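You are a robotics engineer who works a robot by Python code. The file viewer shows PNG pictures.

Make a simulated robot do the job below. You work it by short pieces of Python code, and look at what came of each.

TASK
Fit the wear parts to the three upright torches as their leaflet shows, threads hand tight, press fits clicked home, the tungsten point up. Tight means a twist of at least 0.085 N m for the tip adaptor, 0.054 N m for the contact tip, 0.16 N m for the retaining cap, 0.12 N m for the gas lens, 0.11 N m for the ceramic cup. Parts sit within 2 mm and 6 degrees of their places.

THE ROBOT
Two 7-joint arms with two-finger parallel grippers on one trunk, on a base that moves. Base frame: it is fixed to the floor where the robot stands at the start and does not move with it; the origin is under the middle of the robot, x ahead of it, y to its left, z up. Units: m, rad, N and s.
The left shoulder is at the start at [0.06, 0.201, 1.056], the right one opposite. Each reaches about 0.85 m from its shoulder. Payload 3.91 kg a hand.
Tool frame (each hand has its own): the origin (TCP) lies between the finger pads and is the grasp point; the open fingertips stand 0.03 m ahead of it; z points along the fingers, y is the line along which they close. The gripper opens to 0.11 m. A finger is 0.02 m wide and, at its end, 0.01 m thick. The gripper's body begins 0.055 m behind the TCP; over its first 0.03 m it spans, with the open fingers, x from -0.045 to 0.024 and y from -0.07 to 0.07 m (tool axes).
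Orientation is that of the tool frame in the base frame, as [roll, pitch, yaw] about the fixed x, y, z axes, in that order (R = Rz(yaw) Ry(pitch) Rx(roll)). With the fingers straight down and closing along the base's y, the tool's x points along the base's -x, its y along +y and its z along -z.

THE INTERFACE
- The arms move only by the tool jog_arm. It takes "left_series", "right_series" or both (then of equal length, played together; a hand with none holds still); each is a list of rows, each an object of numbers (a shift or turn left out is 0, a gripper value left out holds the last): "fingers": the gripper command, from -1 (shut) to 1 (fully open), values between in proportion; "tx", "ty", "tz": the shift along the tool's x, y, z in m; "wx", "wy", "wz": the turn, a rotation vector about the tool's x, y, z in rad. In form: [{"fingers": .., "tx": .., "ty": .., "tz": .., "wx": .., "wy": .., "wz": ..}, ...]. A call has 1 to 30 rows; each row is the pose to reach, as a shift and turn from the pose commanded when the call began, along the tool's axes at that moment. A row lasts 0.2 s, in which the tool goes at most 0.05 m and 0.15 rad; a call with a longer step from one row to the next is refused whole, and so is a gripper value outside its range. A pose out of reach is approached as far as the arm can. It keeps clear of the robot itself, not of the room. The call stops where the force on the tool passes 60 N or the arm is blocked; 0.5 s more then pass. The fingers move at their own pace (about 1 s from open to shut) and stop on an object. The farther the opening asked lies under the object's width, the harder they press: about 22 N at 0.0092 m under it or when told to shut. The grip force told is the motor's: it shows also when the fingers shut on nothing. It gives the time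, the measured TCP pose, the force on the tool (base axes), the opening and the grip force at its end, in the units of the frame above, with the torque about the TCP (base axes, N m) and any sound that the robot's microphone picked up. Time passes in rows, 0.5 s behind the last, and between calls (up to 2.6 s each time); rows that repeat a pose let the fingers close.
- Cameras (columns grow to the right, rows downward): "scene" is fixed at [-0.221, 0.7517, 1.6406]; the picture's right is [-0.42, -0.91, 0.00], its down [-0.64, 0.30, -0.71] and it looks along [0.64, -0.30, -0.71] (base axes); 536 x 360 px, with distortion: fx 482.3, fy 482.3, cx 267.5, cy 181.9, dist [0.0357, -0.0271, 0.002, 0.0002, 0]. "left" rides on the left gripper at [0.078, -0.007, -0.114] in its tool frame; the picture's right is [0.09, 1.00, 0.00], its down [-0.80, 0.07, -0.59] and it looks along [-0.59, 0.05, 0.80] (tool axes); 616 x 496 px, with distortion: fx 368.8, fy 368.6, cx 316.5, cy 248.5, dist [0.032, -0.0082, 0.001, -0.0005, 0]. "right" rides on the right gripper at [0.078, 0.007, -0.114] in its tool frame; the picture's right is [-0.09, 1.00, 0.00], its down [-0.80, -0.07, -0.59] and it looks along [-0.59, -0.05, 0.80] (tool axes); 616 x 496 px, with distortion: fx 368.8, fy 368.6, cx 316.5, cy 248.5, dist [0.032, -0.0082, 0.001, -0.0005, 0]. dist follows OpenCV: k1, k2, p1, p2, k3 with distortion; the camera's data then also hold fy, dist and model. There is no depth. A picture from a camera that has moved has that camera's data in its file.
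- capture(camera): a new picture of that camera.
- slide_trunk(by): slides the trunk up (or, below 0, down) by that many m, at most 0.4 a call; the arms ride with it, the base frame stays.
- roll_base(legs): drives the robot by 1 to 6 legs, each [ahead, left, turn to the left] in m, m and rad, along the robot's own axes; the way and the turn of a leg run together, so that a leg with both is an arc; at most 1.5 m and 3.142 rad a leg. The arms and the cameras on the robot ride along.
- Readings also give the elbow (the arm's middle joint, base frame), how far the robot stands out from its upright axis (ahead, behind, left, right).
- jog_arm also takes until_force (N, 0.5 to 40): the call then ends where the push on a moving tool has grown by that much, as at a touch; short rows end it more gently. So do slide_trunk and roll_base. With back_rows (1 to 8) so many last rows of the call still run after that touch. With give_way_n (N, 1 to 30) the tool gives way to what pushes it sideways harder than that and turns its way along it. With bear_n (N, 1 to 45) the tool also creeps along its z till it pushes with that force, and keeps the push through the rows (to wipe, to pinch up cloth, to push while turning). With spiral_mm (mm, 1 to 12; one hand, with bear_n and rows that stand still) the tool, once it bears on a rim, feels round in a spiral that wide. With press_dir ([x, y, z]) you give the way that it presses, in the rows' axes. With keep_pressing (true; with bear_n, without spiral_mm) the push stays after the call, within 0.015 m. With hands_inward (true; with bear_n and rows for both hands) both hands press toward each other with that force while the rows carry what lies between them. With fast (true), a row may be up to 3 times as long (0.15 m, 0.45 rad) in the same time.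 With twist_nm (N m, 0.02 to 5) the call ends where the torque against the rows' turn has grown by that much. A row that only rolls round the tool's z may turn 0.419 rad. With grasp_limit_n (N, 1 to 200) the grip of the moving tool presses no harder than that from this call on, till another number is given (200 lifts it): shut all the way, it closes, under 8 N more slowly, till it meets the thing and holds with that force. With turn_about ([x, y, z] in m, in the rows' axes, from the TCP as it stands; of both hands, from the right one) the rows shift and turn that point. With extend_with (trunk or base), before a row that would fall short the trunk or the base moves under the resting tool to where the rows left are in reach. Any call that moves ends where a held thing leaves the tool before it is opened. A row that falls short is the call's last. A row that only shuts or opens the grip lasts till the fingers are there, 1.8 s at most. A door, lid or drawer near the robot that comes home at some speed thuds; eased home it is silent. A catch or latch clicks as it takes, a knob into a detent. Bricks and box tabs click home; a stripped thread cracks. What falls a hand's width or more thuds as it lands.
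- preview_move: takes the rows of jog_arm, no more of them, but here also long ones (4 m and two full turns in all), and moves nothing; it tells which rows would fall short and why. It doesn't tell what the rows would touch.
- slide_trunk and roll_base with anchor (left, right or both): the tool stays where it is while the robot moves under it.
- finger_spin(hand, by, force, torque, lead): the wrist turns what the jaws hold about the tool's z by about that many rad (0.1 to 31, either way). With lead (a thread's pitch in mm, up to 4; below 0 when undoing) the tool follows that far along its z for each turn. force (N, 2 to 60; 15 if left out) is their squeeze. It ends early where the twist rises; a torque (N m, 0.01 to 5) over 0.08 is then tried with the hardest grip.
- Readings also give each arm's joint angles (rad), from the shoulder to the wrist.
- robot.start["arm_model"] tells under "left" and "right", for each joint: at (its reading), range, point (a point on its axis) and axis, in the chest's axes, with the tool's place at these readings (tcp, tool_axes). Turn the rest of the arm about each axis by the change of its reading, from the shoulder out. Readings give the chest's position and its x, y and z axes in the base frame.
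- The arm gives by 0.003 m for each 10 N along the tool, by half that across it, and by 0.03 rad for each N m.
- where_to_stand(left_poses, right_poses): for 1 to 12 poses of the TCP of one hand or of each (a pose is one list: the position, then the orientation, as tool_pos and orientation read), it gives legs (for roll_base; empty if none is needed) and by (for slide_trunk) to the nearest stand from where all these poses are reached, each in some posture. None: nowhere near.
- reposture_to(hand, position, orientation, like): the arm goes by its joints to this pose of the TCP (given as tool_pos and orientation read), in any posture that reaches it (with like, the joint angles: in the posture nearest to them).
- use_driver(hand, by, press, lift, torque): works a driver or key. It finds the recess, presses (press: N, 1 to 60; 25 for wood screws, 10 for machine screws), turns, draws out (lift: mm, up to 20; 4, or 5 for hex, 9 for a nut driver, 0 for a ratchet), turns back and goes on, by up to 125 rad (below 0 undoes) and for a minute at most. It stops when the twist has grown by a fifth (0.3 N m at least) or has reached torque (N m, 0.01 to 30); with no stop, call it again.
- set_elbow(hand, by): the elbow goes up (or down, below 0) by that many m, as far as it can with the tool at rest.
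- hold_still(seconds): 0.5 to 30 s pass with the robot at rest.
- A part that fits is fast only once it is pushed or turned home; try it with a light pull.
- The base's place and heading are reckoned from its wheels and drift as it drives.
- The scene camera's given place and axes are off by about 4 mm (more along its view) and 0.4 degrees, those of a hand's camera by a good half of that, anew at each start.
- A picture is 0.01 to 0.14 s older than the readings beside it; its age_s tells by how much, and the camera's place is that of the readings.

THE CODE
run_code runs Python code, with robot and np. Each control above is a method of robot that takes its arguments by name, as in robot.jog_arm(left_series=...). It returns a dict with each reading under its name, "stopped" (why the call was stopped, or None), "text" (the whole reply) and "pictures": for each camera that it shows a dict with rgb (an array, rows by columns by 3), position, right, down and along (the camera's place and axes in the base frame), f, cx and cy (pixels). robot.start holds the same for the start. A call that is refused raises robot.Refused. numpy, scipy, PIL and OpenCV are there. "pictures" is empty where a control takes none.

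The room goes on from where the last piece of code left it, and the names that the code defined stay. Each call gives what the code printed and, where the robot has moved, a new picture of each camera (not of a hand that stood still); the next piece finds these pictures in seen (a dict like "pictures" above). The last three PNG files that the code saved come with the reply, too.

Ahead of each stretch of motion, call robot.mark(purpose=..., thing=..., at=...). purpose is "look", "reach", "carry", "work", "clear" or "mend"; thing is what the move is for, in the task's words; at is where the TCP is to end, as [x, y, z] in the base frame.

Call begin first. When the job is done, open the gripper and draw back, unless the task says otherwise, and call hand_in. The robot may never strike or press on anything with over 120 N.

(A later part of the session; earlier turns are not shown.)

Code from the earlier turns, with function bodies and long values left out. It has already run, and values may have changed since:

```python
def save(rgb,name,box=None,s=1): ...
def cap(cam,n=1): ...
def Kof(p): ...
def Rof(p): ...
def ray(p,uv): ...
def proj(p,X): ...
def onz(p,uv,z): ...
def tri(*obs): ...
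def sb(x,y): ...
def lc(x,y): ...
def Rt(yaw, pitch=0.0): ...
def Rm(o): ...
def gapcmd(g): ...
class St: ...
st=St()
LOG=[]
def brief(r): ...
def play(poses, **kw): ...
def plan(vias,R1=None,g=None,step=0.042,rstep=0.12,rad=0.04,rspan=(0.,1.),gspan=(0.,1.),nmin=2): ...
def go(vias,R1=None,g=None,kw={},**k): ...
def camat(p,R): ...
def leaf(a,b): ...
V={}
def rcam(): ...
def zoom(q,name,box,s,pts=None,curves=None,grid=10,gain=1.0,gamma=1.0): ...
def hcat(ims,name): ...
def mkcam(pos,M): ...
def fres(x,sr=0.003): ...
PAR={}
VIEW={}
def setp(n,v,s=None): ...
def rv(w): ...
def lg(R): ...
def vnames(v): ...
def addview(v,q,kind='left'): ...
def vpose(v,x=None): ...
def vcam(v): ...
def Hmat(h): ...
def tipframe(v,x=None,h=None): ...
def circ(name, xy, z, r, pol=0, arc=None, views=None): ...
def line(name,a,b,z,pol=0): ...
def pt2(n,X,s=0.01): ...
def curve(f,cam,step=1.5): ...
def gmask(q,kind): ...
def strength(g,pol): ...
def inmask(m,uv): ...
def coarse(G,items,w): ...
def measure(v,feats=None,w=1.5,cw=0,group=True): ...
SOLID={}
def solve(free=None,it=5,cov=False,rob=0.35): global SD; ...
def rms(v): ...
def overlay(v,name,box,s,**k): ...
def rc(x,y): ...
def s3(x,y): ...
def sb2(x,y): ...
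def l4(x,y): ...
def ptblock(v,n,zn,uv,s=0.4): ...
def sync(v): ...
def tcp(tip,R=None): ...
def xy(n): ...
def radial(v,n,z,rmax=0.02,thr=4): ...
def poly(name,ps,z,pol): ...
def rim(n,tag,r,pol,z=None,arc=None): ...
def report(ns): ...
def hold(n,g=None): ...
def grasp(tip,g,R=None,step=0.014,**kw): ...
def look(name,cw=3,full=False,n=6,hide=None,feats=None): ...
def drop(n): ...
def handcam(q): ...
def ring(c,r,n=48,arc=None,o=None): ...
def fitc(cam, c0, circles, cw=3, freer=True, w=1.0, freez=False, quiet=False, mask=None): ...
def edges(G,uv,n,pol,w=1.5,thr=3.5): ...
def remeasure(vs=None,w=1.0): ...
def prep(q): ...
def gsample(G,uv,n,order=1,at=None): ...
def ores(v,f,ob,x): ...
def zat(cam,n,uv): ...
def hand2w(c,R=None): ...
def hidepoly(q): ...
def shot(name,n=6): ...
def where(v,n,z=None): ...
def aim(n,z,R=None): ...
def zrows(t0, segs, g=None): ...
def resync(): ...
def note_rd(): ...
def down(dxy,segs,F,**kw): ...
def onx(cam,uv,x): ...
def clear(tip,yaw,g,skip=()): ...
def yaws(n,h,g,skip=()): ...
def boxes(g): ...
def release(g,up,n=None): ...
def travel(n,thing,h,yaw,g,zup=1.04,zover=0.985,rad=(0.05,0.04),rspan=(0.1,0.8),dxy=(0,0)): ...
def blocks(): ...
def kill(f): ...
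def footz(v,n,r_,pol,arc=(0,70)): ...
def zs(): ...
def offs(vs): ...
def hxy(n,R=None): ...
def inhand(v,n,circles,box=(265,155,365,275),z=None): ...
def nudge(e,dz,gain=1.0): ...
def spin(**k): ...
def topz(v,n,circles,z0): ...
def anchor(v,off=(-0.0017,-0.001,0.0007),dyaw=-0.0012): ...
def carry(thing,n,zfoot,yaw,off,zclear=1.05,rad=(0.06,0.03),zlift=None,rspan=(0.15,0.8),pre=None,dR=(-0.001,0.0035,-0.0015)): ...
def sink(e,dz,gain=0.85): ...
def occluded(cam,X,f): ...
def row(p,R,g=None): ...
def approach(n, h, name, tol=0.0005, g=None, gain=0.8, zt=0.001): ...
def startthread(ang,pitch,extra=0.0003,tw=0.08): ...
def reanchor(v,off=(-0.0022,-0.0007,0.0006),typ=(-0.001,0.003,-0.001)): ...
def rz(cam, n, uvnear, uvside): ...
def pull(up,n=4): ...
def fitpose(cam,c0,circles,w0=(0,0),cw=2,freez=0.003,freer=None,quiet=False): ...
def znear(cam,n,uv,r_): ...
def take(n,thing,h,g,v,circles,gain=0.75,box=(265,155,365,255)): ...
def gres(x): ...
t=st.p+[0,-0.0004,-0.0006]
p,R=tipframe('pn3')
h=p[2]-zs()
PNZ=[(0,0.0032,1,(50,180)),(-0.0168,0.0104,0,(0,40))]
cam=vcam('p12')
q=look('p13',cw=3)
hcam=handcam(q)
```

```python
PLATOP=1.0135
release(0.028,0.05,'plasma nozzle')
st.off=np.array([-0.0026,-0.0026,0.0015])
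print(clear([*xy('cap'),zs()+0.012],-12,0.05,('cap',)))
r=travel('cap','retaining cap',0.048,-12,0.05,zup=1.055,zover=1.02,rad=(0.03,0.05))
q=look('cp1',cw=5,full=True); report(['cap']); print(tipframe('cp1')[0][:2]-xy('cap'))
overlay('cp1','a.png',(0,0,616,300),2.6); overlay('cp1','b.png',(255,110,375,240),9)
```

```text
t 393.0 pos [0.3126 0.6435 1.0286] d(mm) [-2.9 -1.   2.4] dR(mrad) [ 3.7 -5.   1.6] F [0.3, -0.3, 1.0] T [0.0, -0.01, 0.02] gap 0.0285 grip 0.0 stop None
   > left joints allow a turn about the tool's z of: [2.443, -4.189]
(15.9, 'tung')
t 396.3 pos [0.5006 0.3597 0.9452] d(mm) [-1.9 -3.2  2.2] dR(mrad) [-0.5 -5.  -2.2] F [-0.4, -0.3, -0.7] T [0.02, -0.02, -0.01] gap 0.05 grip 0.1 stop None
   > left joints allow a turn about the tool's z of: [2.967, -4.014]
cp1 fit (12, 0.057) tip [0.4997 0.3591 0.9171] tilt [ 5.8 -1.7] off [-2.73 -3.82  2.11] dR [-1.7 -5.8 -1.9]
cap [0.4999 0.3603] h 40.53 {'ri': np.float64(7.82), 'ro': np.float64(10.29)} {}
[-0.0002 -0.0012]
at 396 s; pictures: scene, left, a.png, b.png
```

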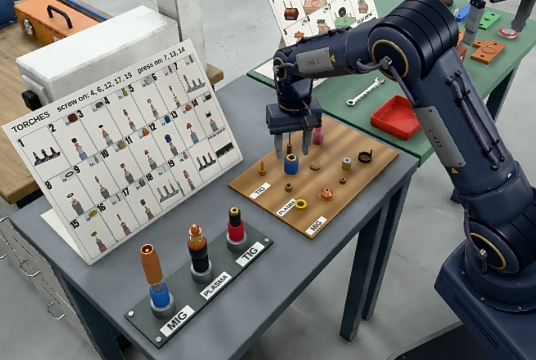

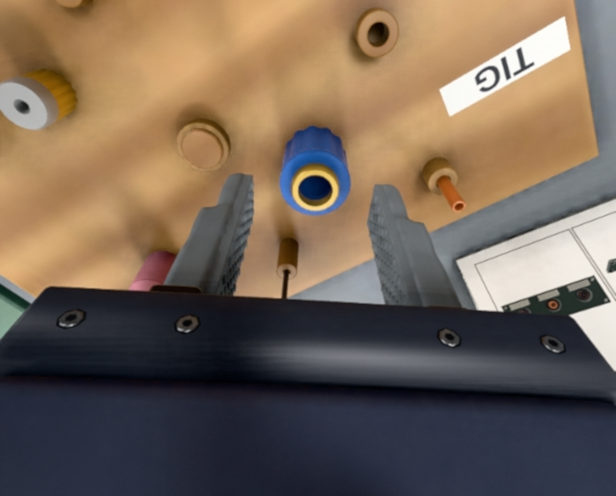

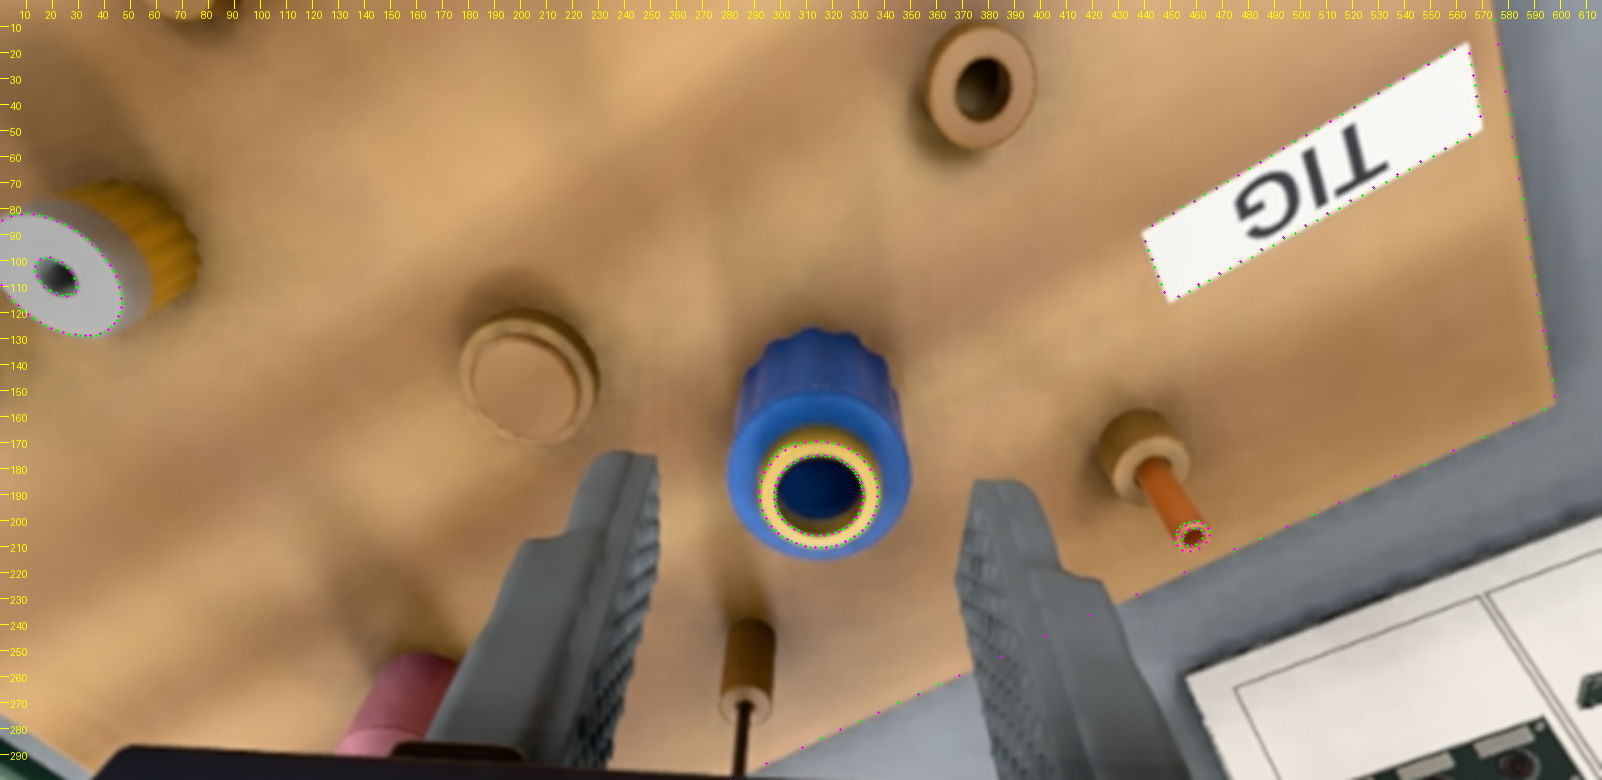

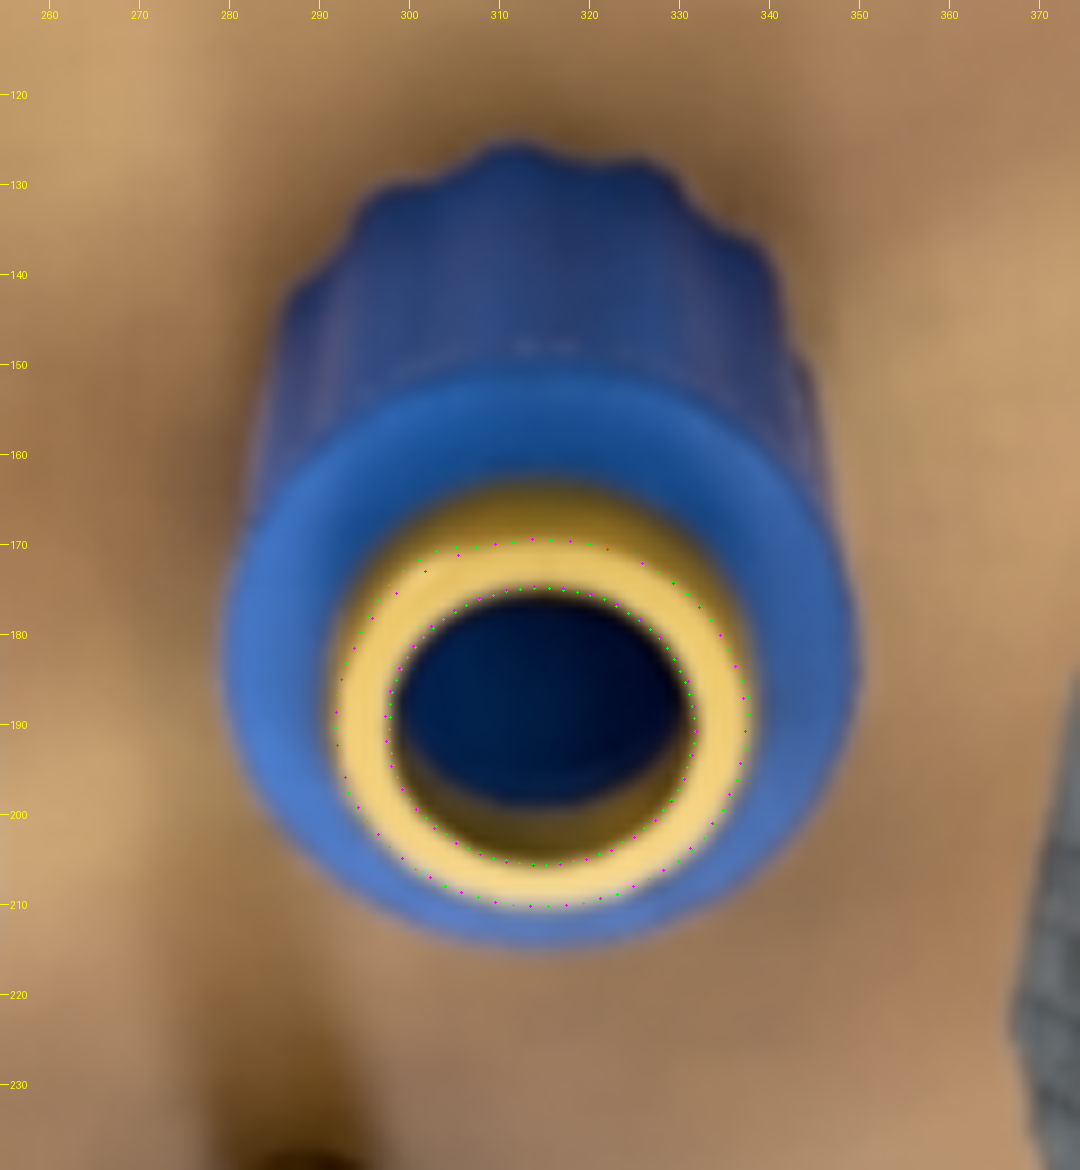

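```python
import inspect
print(SOLID.keys()); print({k:SOLID[k]() for k in SOLID})
print(st.__dict__.keys())
```

```text
dict_keys(['cap', 'collet', 'lens', 'gask', 'cup', 'shield', 'wst', 'tung', 'guide', 'TIG', 'PLA', 'MIG'])
{'cap': (np.float64(0.4998979776989498), np.float64(0.36030152802628584), [(np.float64(0.8685221245045296), np.float64(0.9090517907317053), 0.0175)]), 'collet': (np.float64(0.5166890550155873), np.float64(0.4257053137779406), [(np.float64(0.8685221245045296), np.float64(0.908834549937399), 0.006500000000000001)]), 'lens': (np.float64(0.45282839642056233), np.float64(0.24037625304959856), [(np.float64(0.8685221245045296), np.float64(0.8930110441137443), 0.01)]), 'gask': (np.float64(0.3898803187355564), np.float64(0.39287488625134287), [(np.float64(0.8685221245045296), np.float64(0.8769623571400199), 0.013000000000000001)]), 'cup': (np.float64(0.5641395845457698), np.float64(0.25367897459343924), [(np.float64(0.8685221245045296), np.float64(0.9188110746914225), 0.013000000000000001)]), 'shield': (np.float64(0.3924977806516343), np.float64(0.3271866274744991), [(np.float64(0.8685221245045296), np.float64(0.8879559410921171), 0.015)]), 'wst': (np.float64(0.5567733858883307), np.float64(0.3365684059203558), [(np.float64(0.8685221245045296), np.float64(0.8946552406066937), 0.006)]), 'tung': (np.float64(0.5566036249175017), np.float64(0.33625587898597364), [(np.float64(0.8685221245045296), np.float64(0.9546381455259224), 0.0015)]), 'guide': (np.float64(0.4609052316402259), np.float64(0.18366587951180277), [(np.float64(0.8685221245045296), np.float64(0.8778118121339016), 0.018000000000000002)]), 'TIG': (np.float64(0.3517503682278108), np.float64(0.5563676472433214), [(0.87, 0.895, 0.023), (0.895, 0.935, 0.016), (0.935, np.float64(0.9718338006548263), 0.011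)]), 'PLA': (np.float64(0.3127217570969916), np.float64(0.6430261854451929), [(0.87, 0.895, 0.023), (0.895, np.float64(0.9819281996294384), 0.017), (np.float64(0.9819281996294384), 1.0135, 0.009)]), 'MIG': (np.float64(0.2738450657566383), np.float64(0.7294124082863206), [(0.87, 0.895, 0.023), (0.895, 0.935, 0.017), (0.935, np.float64(1.0421916221244987), 0.0135)])}
dict_keys(['p', 'R', 'g', 'r', 'off', 'dR', 'held', 'rdoff', 'dl'])
at 396 s; pictures: none, as the robot has not moved
```

```python
q=VIEW['cp1']['q']; zoom(q,'a.png',(0,0,616,496),1.6,grid=50)
report(['cap','shield','guide','gask','collet','lens','tung','cup','PLA','TIG'])
```

```text
cap [0.4999 0.3603] h 40.53 {'ri': np.float64(7.82), 'ro': np.float64(10.29)} {}
shield [0.3925 0.3272] h 19.43 {'ri': np.float64(2.95)} {}
guide [0.4609 0.1837] h 9.29 {'ri': np.float64(13.72), 'ro': np.float64(16.09)} {}
gask [0.3899 0.3929] h 8.44 {'ri': np.float64(7.72), 'ro': np.float64(13.02)} {}
collet [0.5167 0.4257] h 40.31 {'ri': np.float64(1.79), 'ro': np.float64(2.96)} {}
lens [0.4528 0.2404] h 24.49 {'ri': np.float64(3.04), 'ro': np.float64(9.59)} {}
tung [0.5566 0.3363] h 86.12 {} {}
cup [0.5641 0.2537] h 50.29 {'ri': np.float64(6.38), 'ro': np.float64(8.98)} {}
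PLA [0.3127 0.643 ] h 113.41 {'ri': np.float64(4.81), 'ro': np.float64(10.95)} {'zb': np.float64(95.02)}
TIG [0.3518 0.5564] h 103.31 {'ri': np.float64(4.16), 'ro': np.float64(7.09)} {}
at 396 s; pictures: a.png
```

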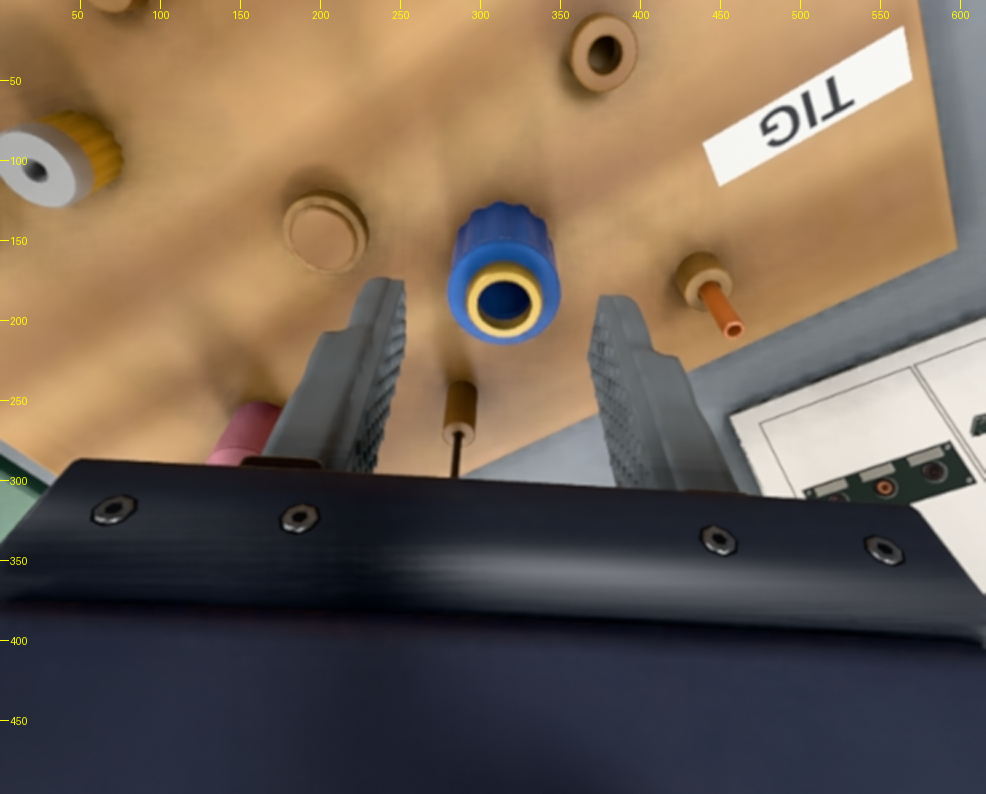

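```python
print(clear([*xy('cap'),zs()+0.012],-12,0.05,('cap',)))
c,h=take('cap','retaining cap',0.013,0.02,'cp1',[(0,0.0078,-1,None),(0,0.0103,1,None)],box=(255,150,375,290))
print(c,h)
zoom(VIEW['cp1g']['q'],'b.png',(150,100,480,330),3)
```

```text
(15.9, 'tung')
t 398.5 pos [0.4994 0.3629 0.9107] d(mm) [-3.2 -0.8  2.6] dR(mrad) [-2.2 -2.6 -2.2] F [0.3, -0.2, 0.9] T [0.0, 0.03, -0.02] gap 0.0321 grip 22.5 stop None
   > left joints allow a turn about the tool's z of: [2.967, -4.014]
cp1g fit (7, 0.057) tip [0.4998 0.3627 0.8819] tilt [ 3. -2.] off [-2.77 -0.97  1.75] dR [-2.  -3.  -1.7]
tip over tray 0.012636993777594419
  circle at [499.9  360.31 909.05] r [ 7.73 10.35] n [61, 72] med mm 0.034
  expected [ 0.7  -2.36 27.19]
  circle at [ 0.55  0.06 27.19] r [ 7.73 10.28] n [61, 69] med mm 0.025
[0.0006 0.0001 0.0272] 0.012636993777594419
at 399 s; pictures: scene, left, a.png, b.png
```

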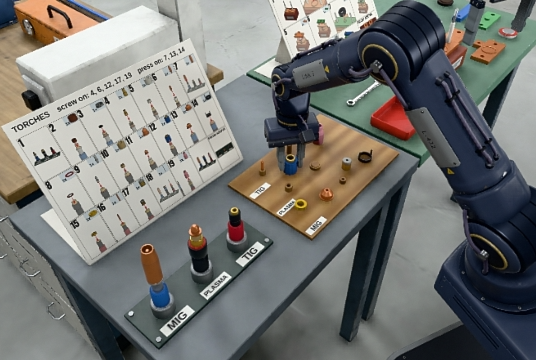

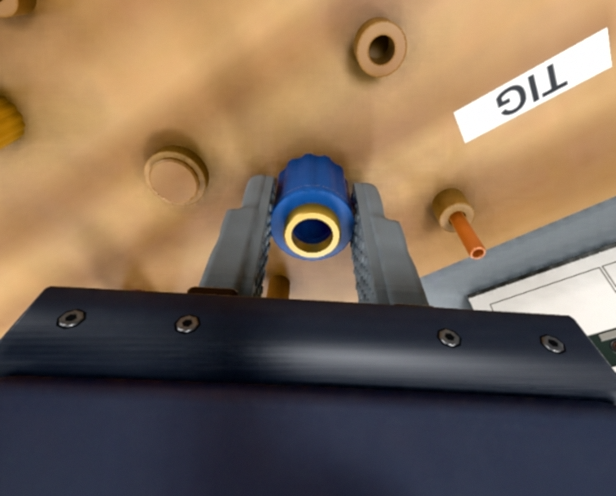

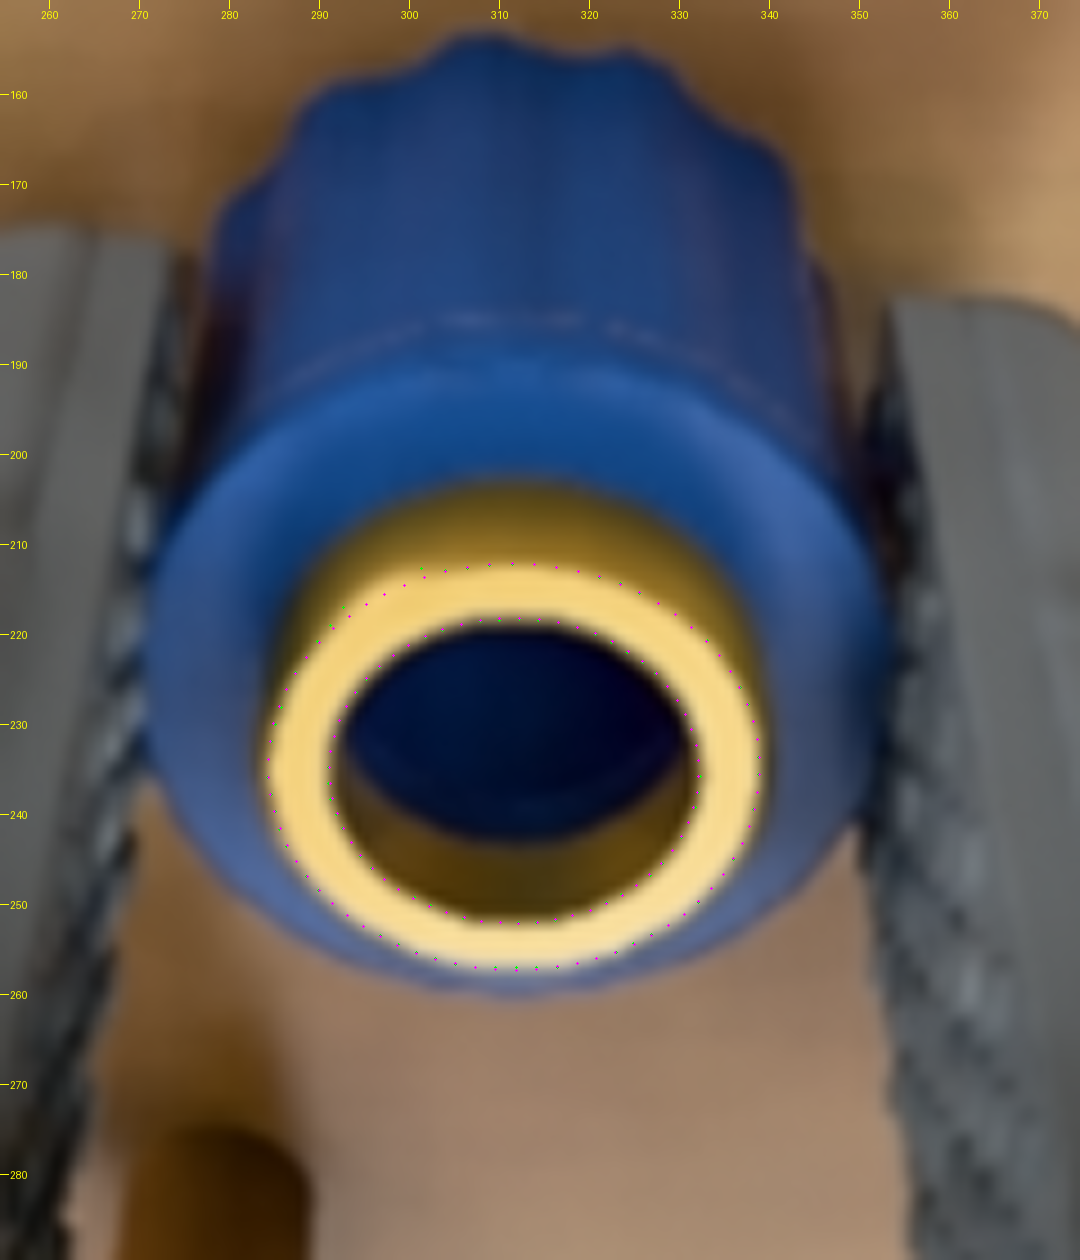

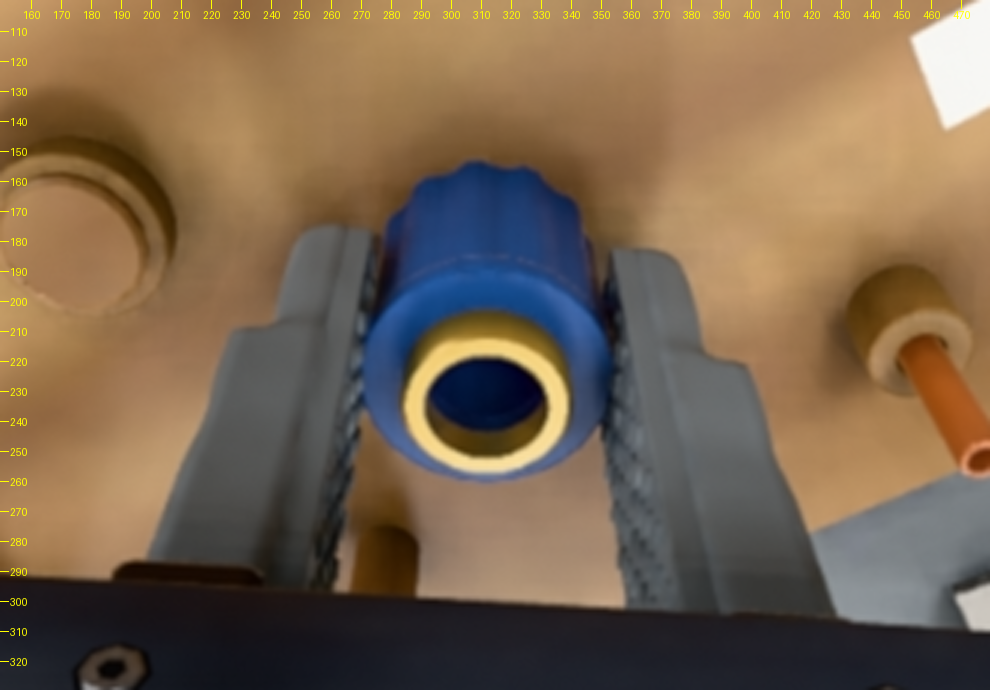

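```python
st.held=(np.array([c[0],c[1],-h]),[(0,0.033,0.0172),(0.033,0.0405,0.0105)])
r=carry('retaining cap','PLA',1.020,25,(-2.8,-1.8,1.9),zclear=1.05,zlift=1.02,dR=(0.004,-0.004,0.001))
look('p14',cw=4); e=where('p14','PLA')
hc=handcam(V['p14']); x=fitpose(hc,[c[0],c[1],c[2]],[(0,0.00773,-1,None),(0,0.01028,1,None)])
overlay('p14','a.png',(0,0,616,330),1.8,grid=50)
```

```text
t 401.9 pos [0.311  0.6445 1.0603] d(mm) [-4.   0.   1.6] dR(mrad) [ 1.4 -1.6 -0.7] F [-0.2, 0.5, -0.3] T [0.02, -0.01, -0.01] gap 0.0321 grip 22.4 stop None
   > left joints allow a turn about the tool's z of: [2.443, -4.014]
p14 fit (22, 0.071) tip [0.3114 0.6439 1.032 ] tilt [2.7 1.4] off [-3.58 -0.57  1.3 ] dR [ 1.5 -2.7 -2.8]
  part foot from PLA [-0.79  1.2  37.47]
  centre [ 0.47  0.05 27.34] tilt deg [-0.2  0.2] r [ 7.73 10.28] med 0.028
at 402 s; pictures: scene, left, a.png
```

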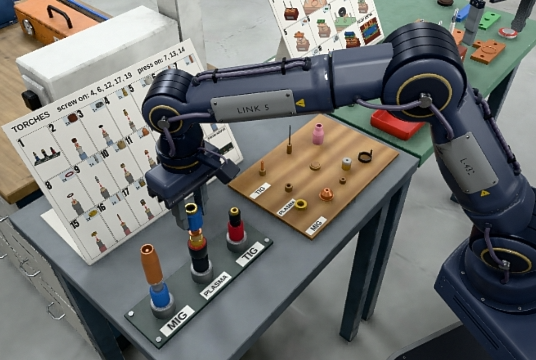

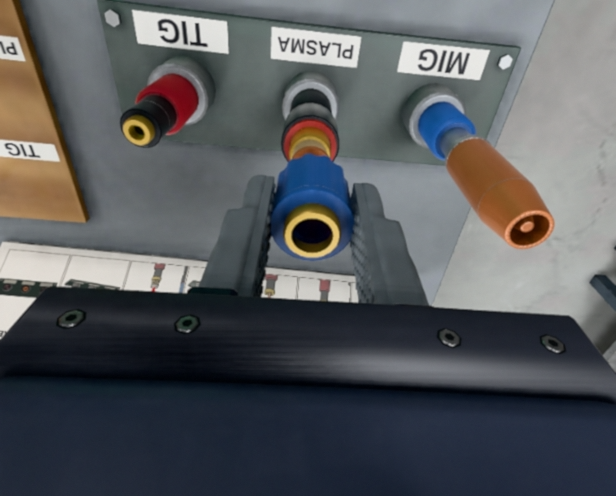

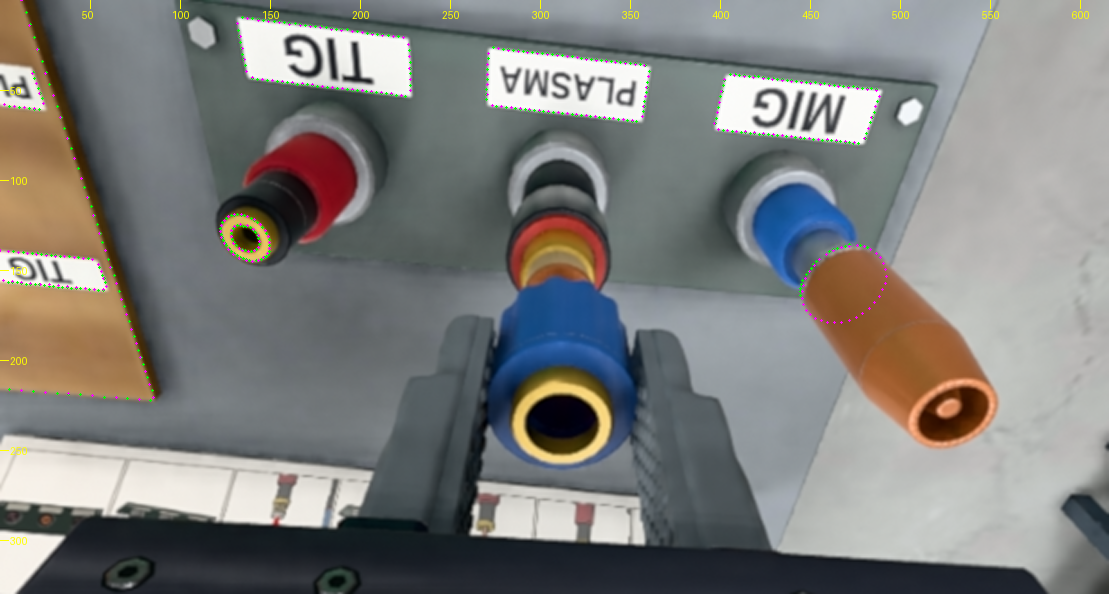

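```python
r=sink(e,0.017,0.8)
look('p15',cw=3); e=where('p15','PLA')
zoom(V['p15'],'a.png',(230,90,400,290),5)
```

```text
t 403.0 pos [0.3126 0.6428 1.0441] d(mm) [-3.  -0.7  2.4] dR(mrad) [ 1.4 -1.6 -0.7] F [-1.0, 0.1, 0.5] T [0.0, -0.01, -0.01] gap 0.0321 grip 22.2 stop None
   > left joints allow a turn about the tool's z of: [2.443, -4.189]
p15 fit (21, 0.072) tip [0.3132 0.6421 1.0158] tilt [2.8 1.8] off [-2.44 -1.4   2.1 ] dR [ 1.8 -2.8 -3. ]
  part foot from PLA [ 0.98 -0.59 21.27]
at 403 s; pictures: scene, left, a.png
```

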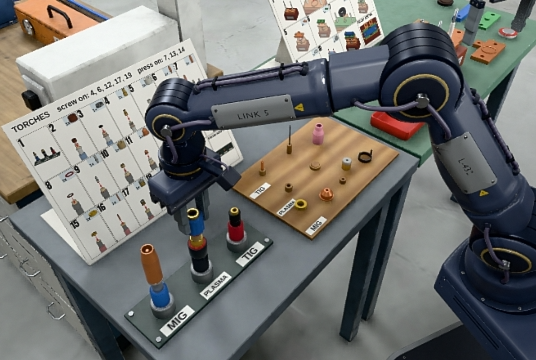

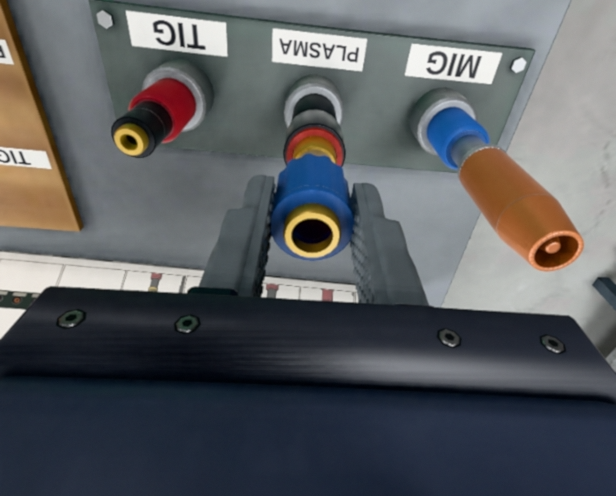

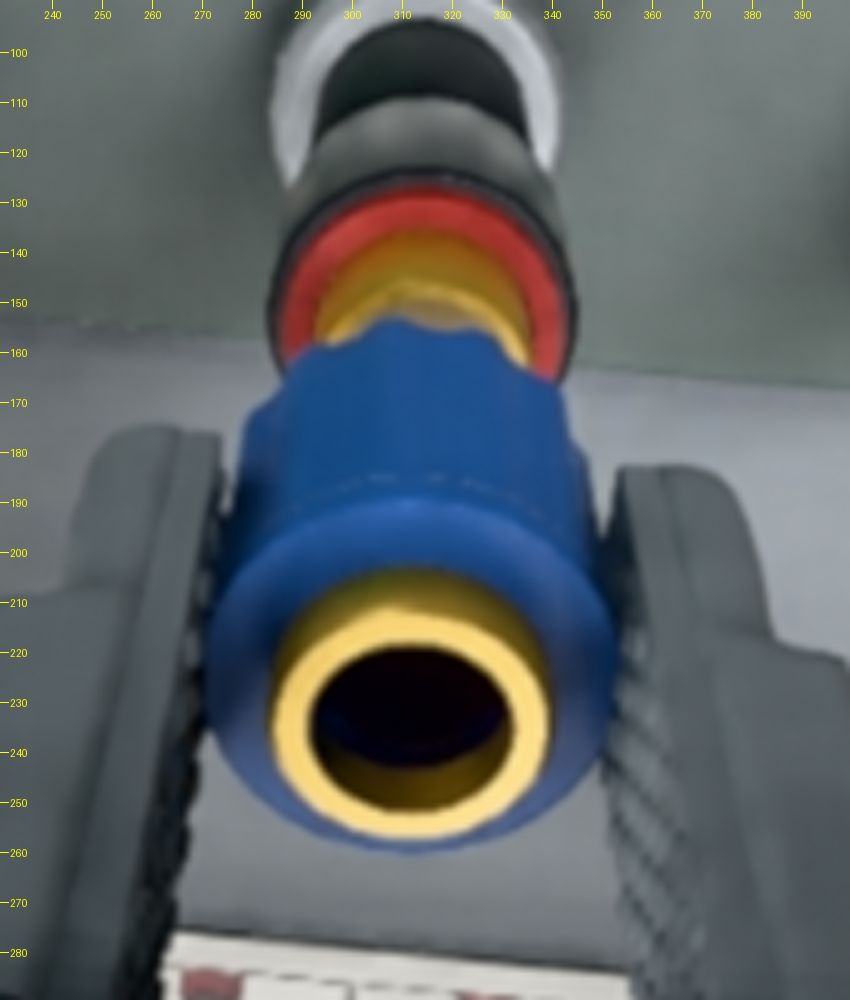

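```python
r=down((-0.00055,0.0003),[(0.030,0.001)],4)
look('p16',cw=3); e=where('p16','PLA')
hc=handcam(V['p16']); x=fitpose(hc,[c[0],c[1],c[2]],[(0,0.00773,-1,None),(0,0.01028,1,None)])
zoom(V['p16'],'a.png',(230,90,400,290),5)
```

```text
t 409.8 pos [0.3119 0.6431 1.0142] d(mm) [ -3.7  -0.4 -27.5] dR(mrad) [ 3.6 -1.6 -0.7] F [0.1, 2.0, 0.4] T [0.07, 0.0, 0.01] gap 0.0321 grip 22.8 stop stopped in row 30 (left hand): the force on the tool changed by as much as was asked; the commanded pose now lies on the row's line, as far along as the tool got
   > left joints allow a turn about the tool's z of: [2.618, -4.189]
   > stopped in row 30 (left hand): the force on the tool changed by as much as was asked; the commanded pose now lies on the row's line, as far along as the tool got
p16 fit (19, 0.078) tip [0.3122 0.6427 0.986 ] tilt [3.7 4. ] off [-2.92 -1.1   2.19] dR [ 4.  -3.7 -2.3]
  part foot from PLA [-0.04  0.04 -8.54]
  centre [ 0.21  0.04 27.64] tilt deg [-0.3  0.3] r [ 7.73 10.28] med 0.037
at 410 s; pictures: scene, left, a.png
```

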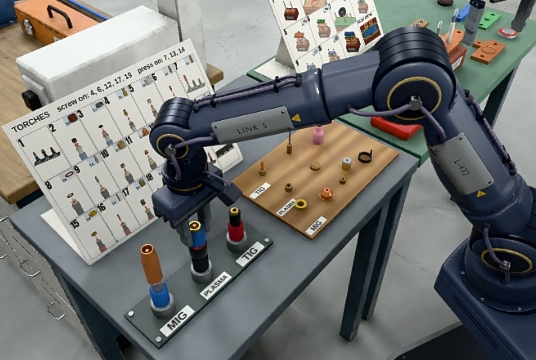

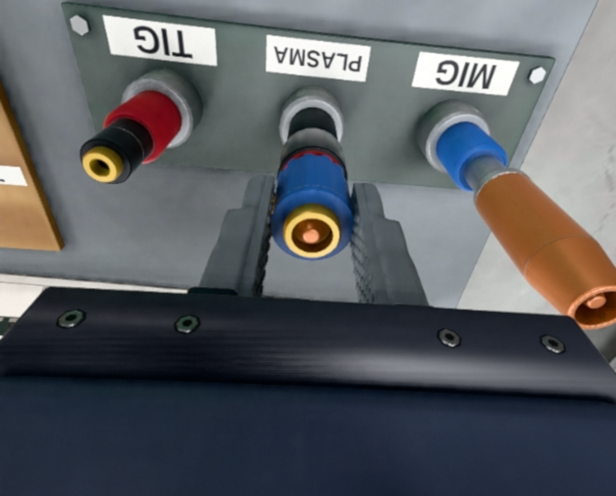

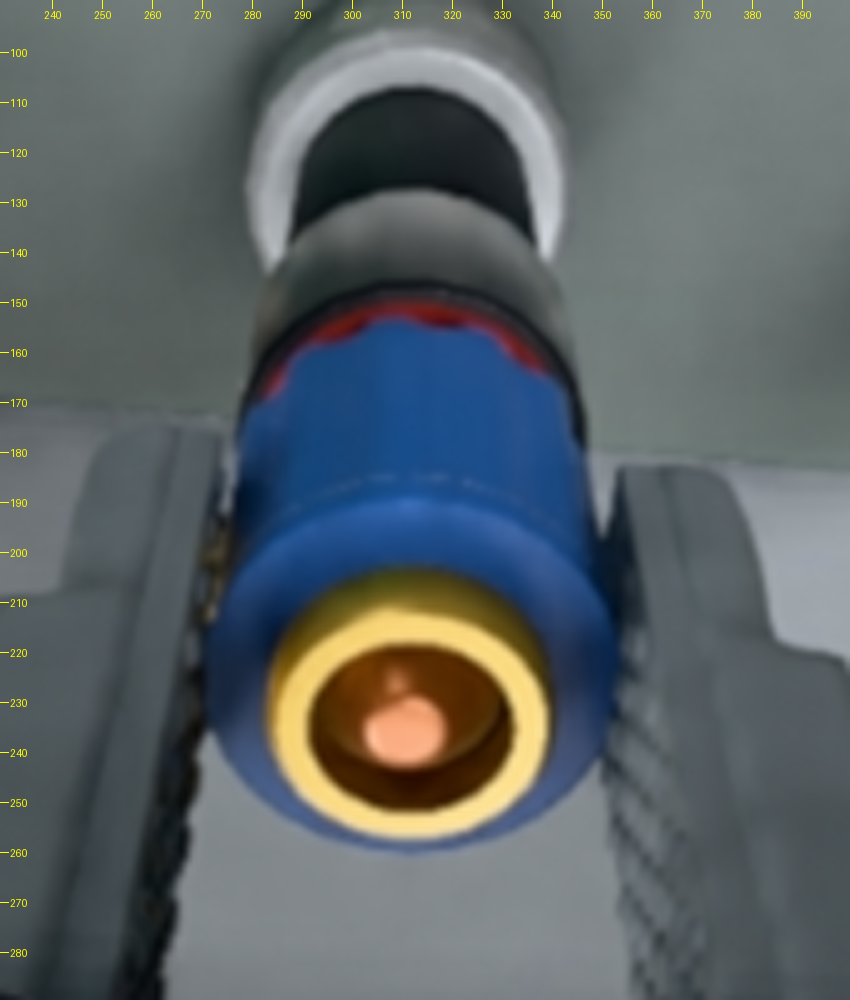

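```python
for i,l in enumerate(LOG):
    t=l['text']
    if 'rolled' in t or 'twist' in t or 'torque against' in t:
        known=('time','left_','right_','trunk travel','robot x','stands out','chest')
        print(i,l['time'],l['left_tool_pos'],np.round(l['left_orientation'],3),l['left_contact_force'],l['left_torque'],[x for x in t.split('\n') if not x.startswith(known) and x.strip()])
        print('   prev',LOG[i-1]['time'],LOG[i-1]['left_tool_pos'],np.round(LOG[i-1]['left_orientation'],3),LOG[i-1]['left_contact_force'],LOG[i-1]['left_torque'])
```

```text
22 75.2 [0.2736, 0.7317, 1.0221] [-3.139 -0.007 -2.758] [0.0, -0.4, 0.0] [0.01, -0.01, 0.02] ['fingers rolled: 6.283', 'strokes: 4']
   prev 50.1 [0.274, 0.7301, 1.0235] [ 3.138 -0.003 -2.758] [-2.3, -0.6, 0.4] [0.0, 0.03, -0.01]
23 143.2 [0.2727, 0.7302, 1.019] [-3.137  0.     1.599] [0.7, 0.3, 0.0] [0.03, 0.02, -0.01] ['fingers rolled: 20.769', 'strokes: 8']
   prev 75.2 [0.2736, 0.7317, 1.0221] [-3.139 -0.007 -2.758] [0.0, -0.4, 0.0] [0.01, -0.01, 0.02]
24 175.0 [0.2731, 0.7313, 1.0174] [ 3.138 -0.002 -1.731] [0.4, 0.4, 0.1] [0.0, -0.02, -0.02] ['fingers rolled: 3.334', 'strokes: 4', 'stopped: the twist at the wrist rose to the torque asked for']
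   prev 143.2 [0.2727, 0.7302, 1.019] [-3.137  0.     1.599] [0.7, 0.3, 0.0] [0.03, 0.02, -0.01]
38 270.4 [0.2735, 0.7306, 1.0493] [-3.14   0.008  1.601] [0.2, 0.2, 0.4] [-0.04, 0.01, -0.01] ['fingers rolled: 18.85', 'strokes: 7']
   prev 206.1 [0.2735, 0.7302, 1.0525] [-3.135 -0.002  1.625] [-4.0, 1.6, 2.9] [0.01, 0.14, 0.01]
39 302.7 [0.2748, 0.7287, 1.0481] [-3.138 -0.013  3.133] [0.2, -0.4, 0.4] [0.01, -0.02, -0.03] ['fingers rolled: 4.555', 'strokes: 4', 'stopped: it turns too hard, or the strokes slip, at about 0.08 N m']
   prev 270.4 [0.2735, 0.7306, 1.0493] [-3.14   0.008  1.601] [0.2, 0.2, 0.4] [-0.04, 0.01, -0.01]
at 410 s; pictures: none, as the robot has not moved
```

```python
robot.mark(purpose='work',thing='retaining cap',at=(st.p-[0,0,0.005]).tolist())
r=startthread(2.0,0.0015,extra=0.0005,tw=0.1)
look('p17',cw=4); e=where('p17','PLA')
hc=handcam(V['p17']); x=fitpose(hc,[c[0],c[1],c[2]],[(0,0.00773,-1,None),(0,0.01028,1,None)])
zoom(V['p17'],'a.png',(230,90,400,290),5)
```

```text
t 411.5 pos [0.3119 0.644  1.0143] d(mm) [-3.2  0.2  3.4] dR(mrad) [ 2.  -1.6  8.1] F [0.9, 5.1, 3.0] T [0.0, 0.06, 0.03] gap 0.0321 grip 21.9 stop None
   > left joints allow a turn about the tool's z of: [0.524, -6.109]
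p17 fit (8, 0.041) tip [0.3126 0.6437 0.9855] tilt [2.1 0.2] off [-2.52 -0.15  2.66] dR [ 0.2 -2.1  7.8]
  part foot from PLA [-0.06  0.1  -9.05]
  centre [-0.56  0.02 28.69] tilt deg [-0.2  0.4] r [ 7.73 10.28] med 0.038
at 411 s; pictures: scene, left, a.png
```

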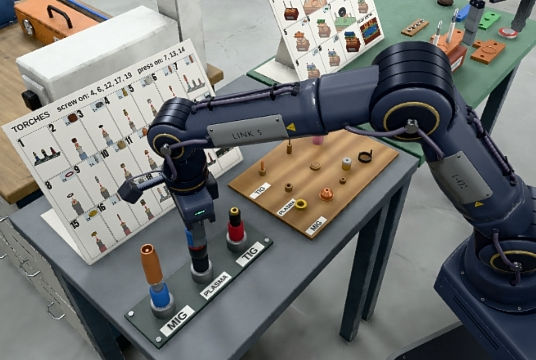

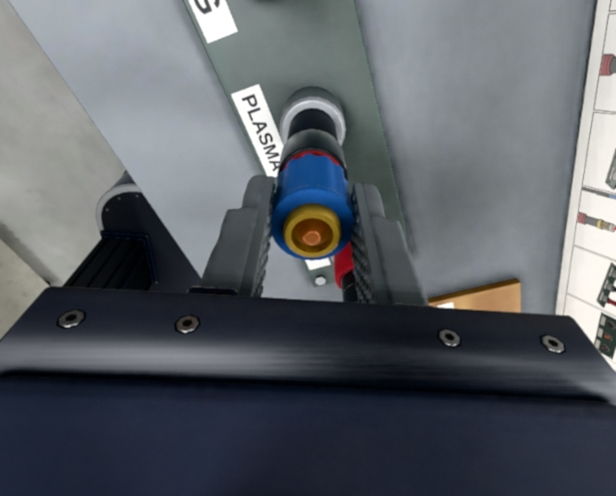

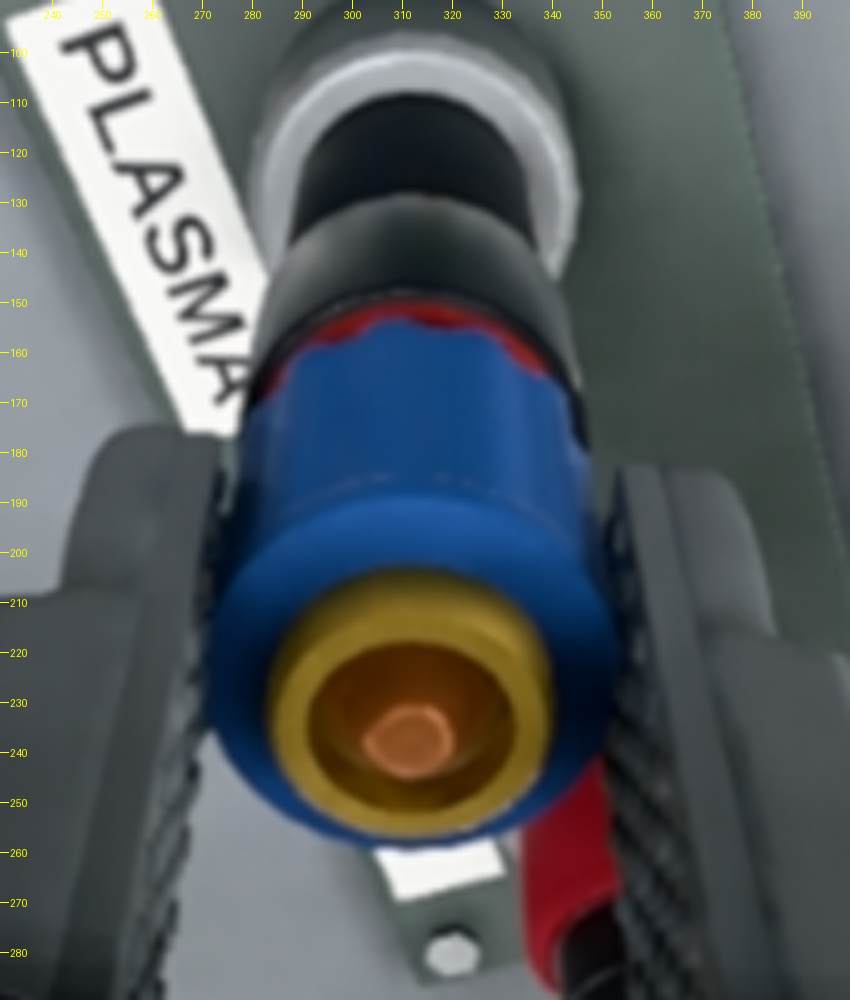

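```python
r=spin(by=19,force=18,torque=0.22,lead=1.5)
q=shot('tmp',4); zoom(q,'a.png',(0,0,616,330),1.8,grid=50)
```

```text
t 484.7 pos [0.3118 0.6438 1.0092] d(mm) [-3.3 -0.   3.4] dR(mrad) [ 7.9 -4.8  0. ] F [-0.2, -0.5, 0.0] T [0.0, 0.03, 0.01] gap 0.0488 grip 0.0 stop the twist at the wrist rose to the torque asked for
   > fingers rolled: 16.354
   > strokes: 8
   > stopped: the twist at the wrist rose to the torque asked for
moved [-0.1 -0.2 -5.1] yaw now 88.61030229087682
at 485 s; pictures: scene, left, a.png
```

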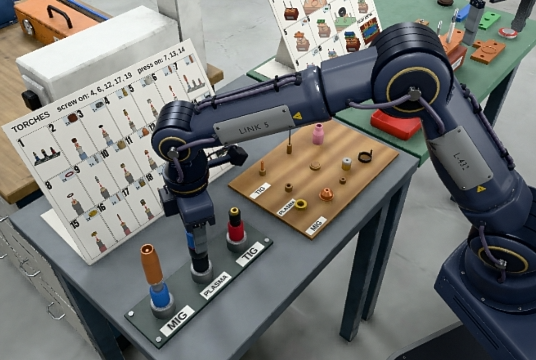

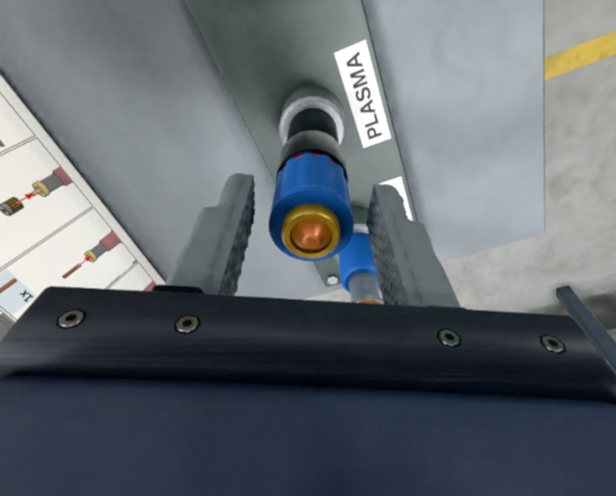

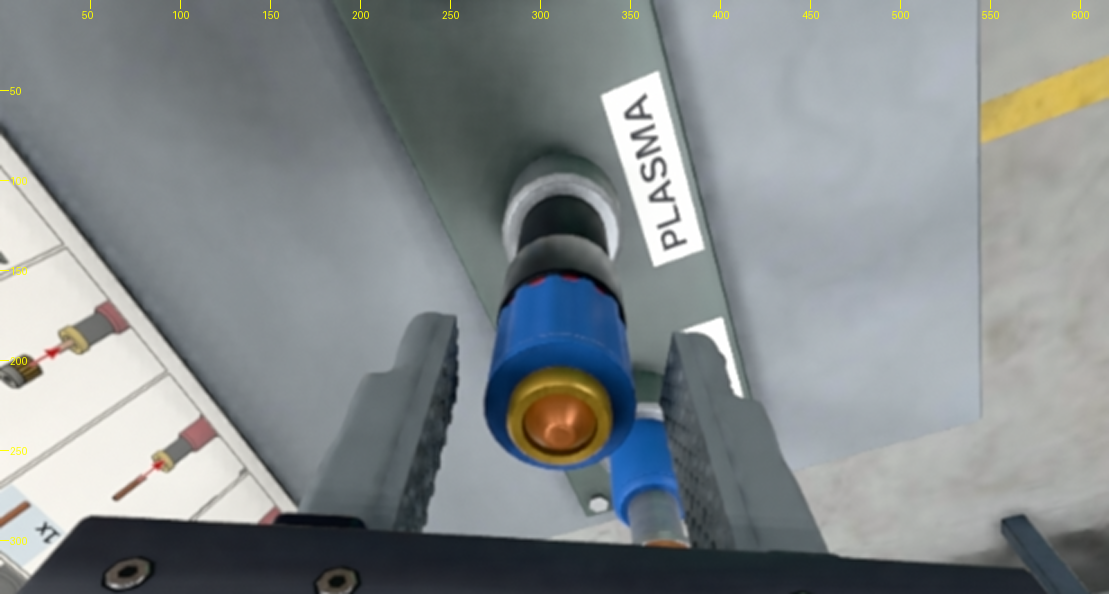

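```python
look('p18',cw=6)
z,cam=topz('p18','PLA',[(0,0.00773,-1,None),(0,0.01028,1,None)],1.009)
ims=[overlay('p18',None,(150,0,470,300),3,grid=50),zoom(cam,None,(265,160,360,280),7.5,curves=cam['dbg'])]
hcat(ims,'a.png')
print(st.p,st.R)
yaws('shield',0.002,0.05)
```

```text
p18 fit (5, 0.04) tip [0.3123 0.6431 0.9808] tilt [5.4 8. ] off [-2.81 -0.75  3.07] dR [ 8.  -5.4 -1.3]
  circle at [ 312.62  642.72 1009.  ] r [ 8.   10.79] n [64, 65] med mm 0.133
  top at 1.00857 side miss mm [-0.11 -0.  ]
[0.3151 0.6438 1.0058] [[-0.0243 -0.9997 -0.    ]
 [-0.9997  0.0243  0.    ]
 [ 0.      0.     -1.    ]]
shield [(-120, 33.1, 'gask'), (-105, 40.6, 'gask'), (-90, 47.5, 'gask'), (-75, 42.6, 'gask'), (-60, 35.7, 'gask'), (-45, 26.9, 'gask'), (-30, 19.5, 'gask'), (-15, 16.1, 'gask'), (0, 17.2, 'gask'), (15, 16.1, 'gask'), (30, 18.0, 'gask'), (45, 24.4, 'gask'), (60, 33.1, 'gask'), (75, 40.6, 'gask'), (90, 47.5, 'gask'), (105, 42.6, 'gask'), (120, 35.7, 'gask')]
at 485 s; pictures: a.png
```

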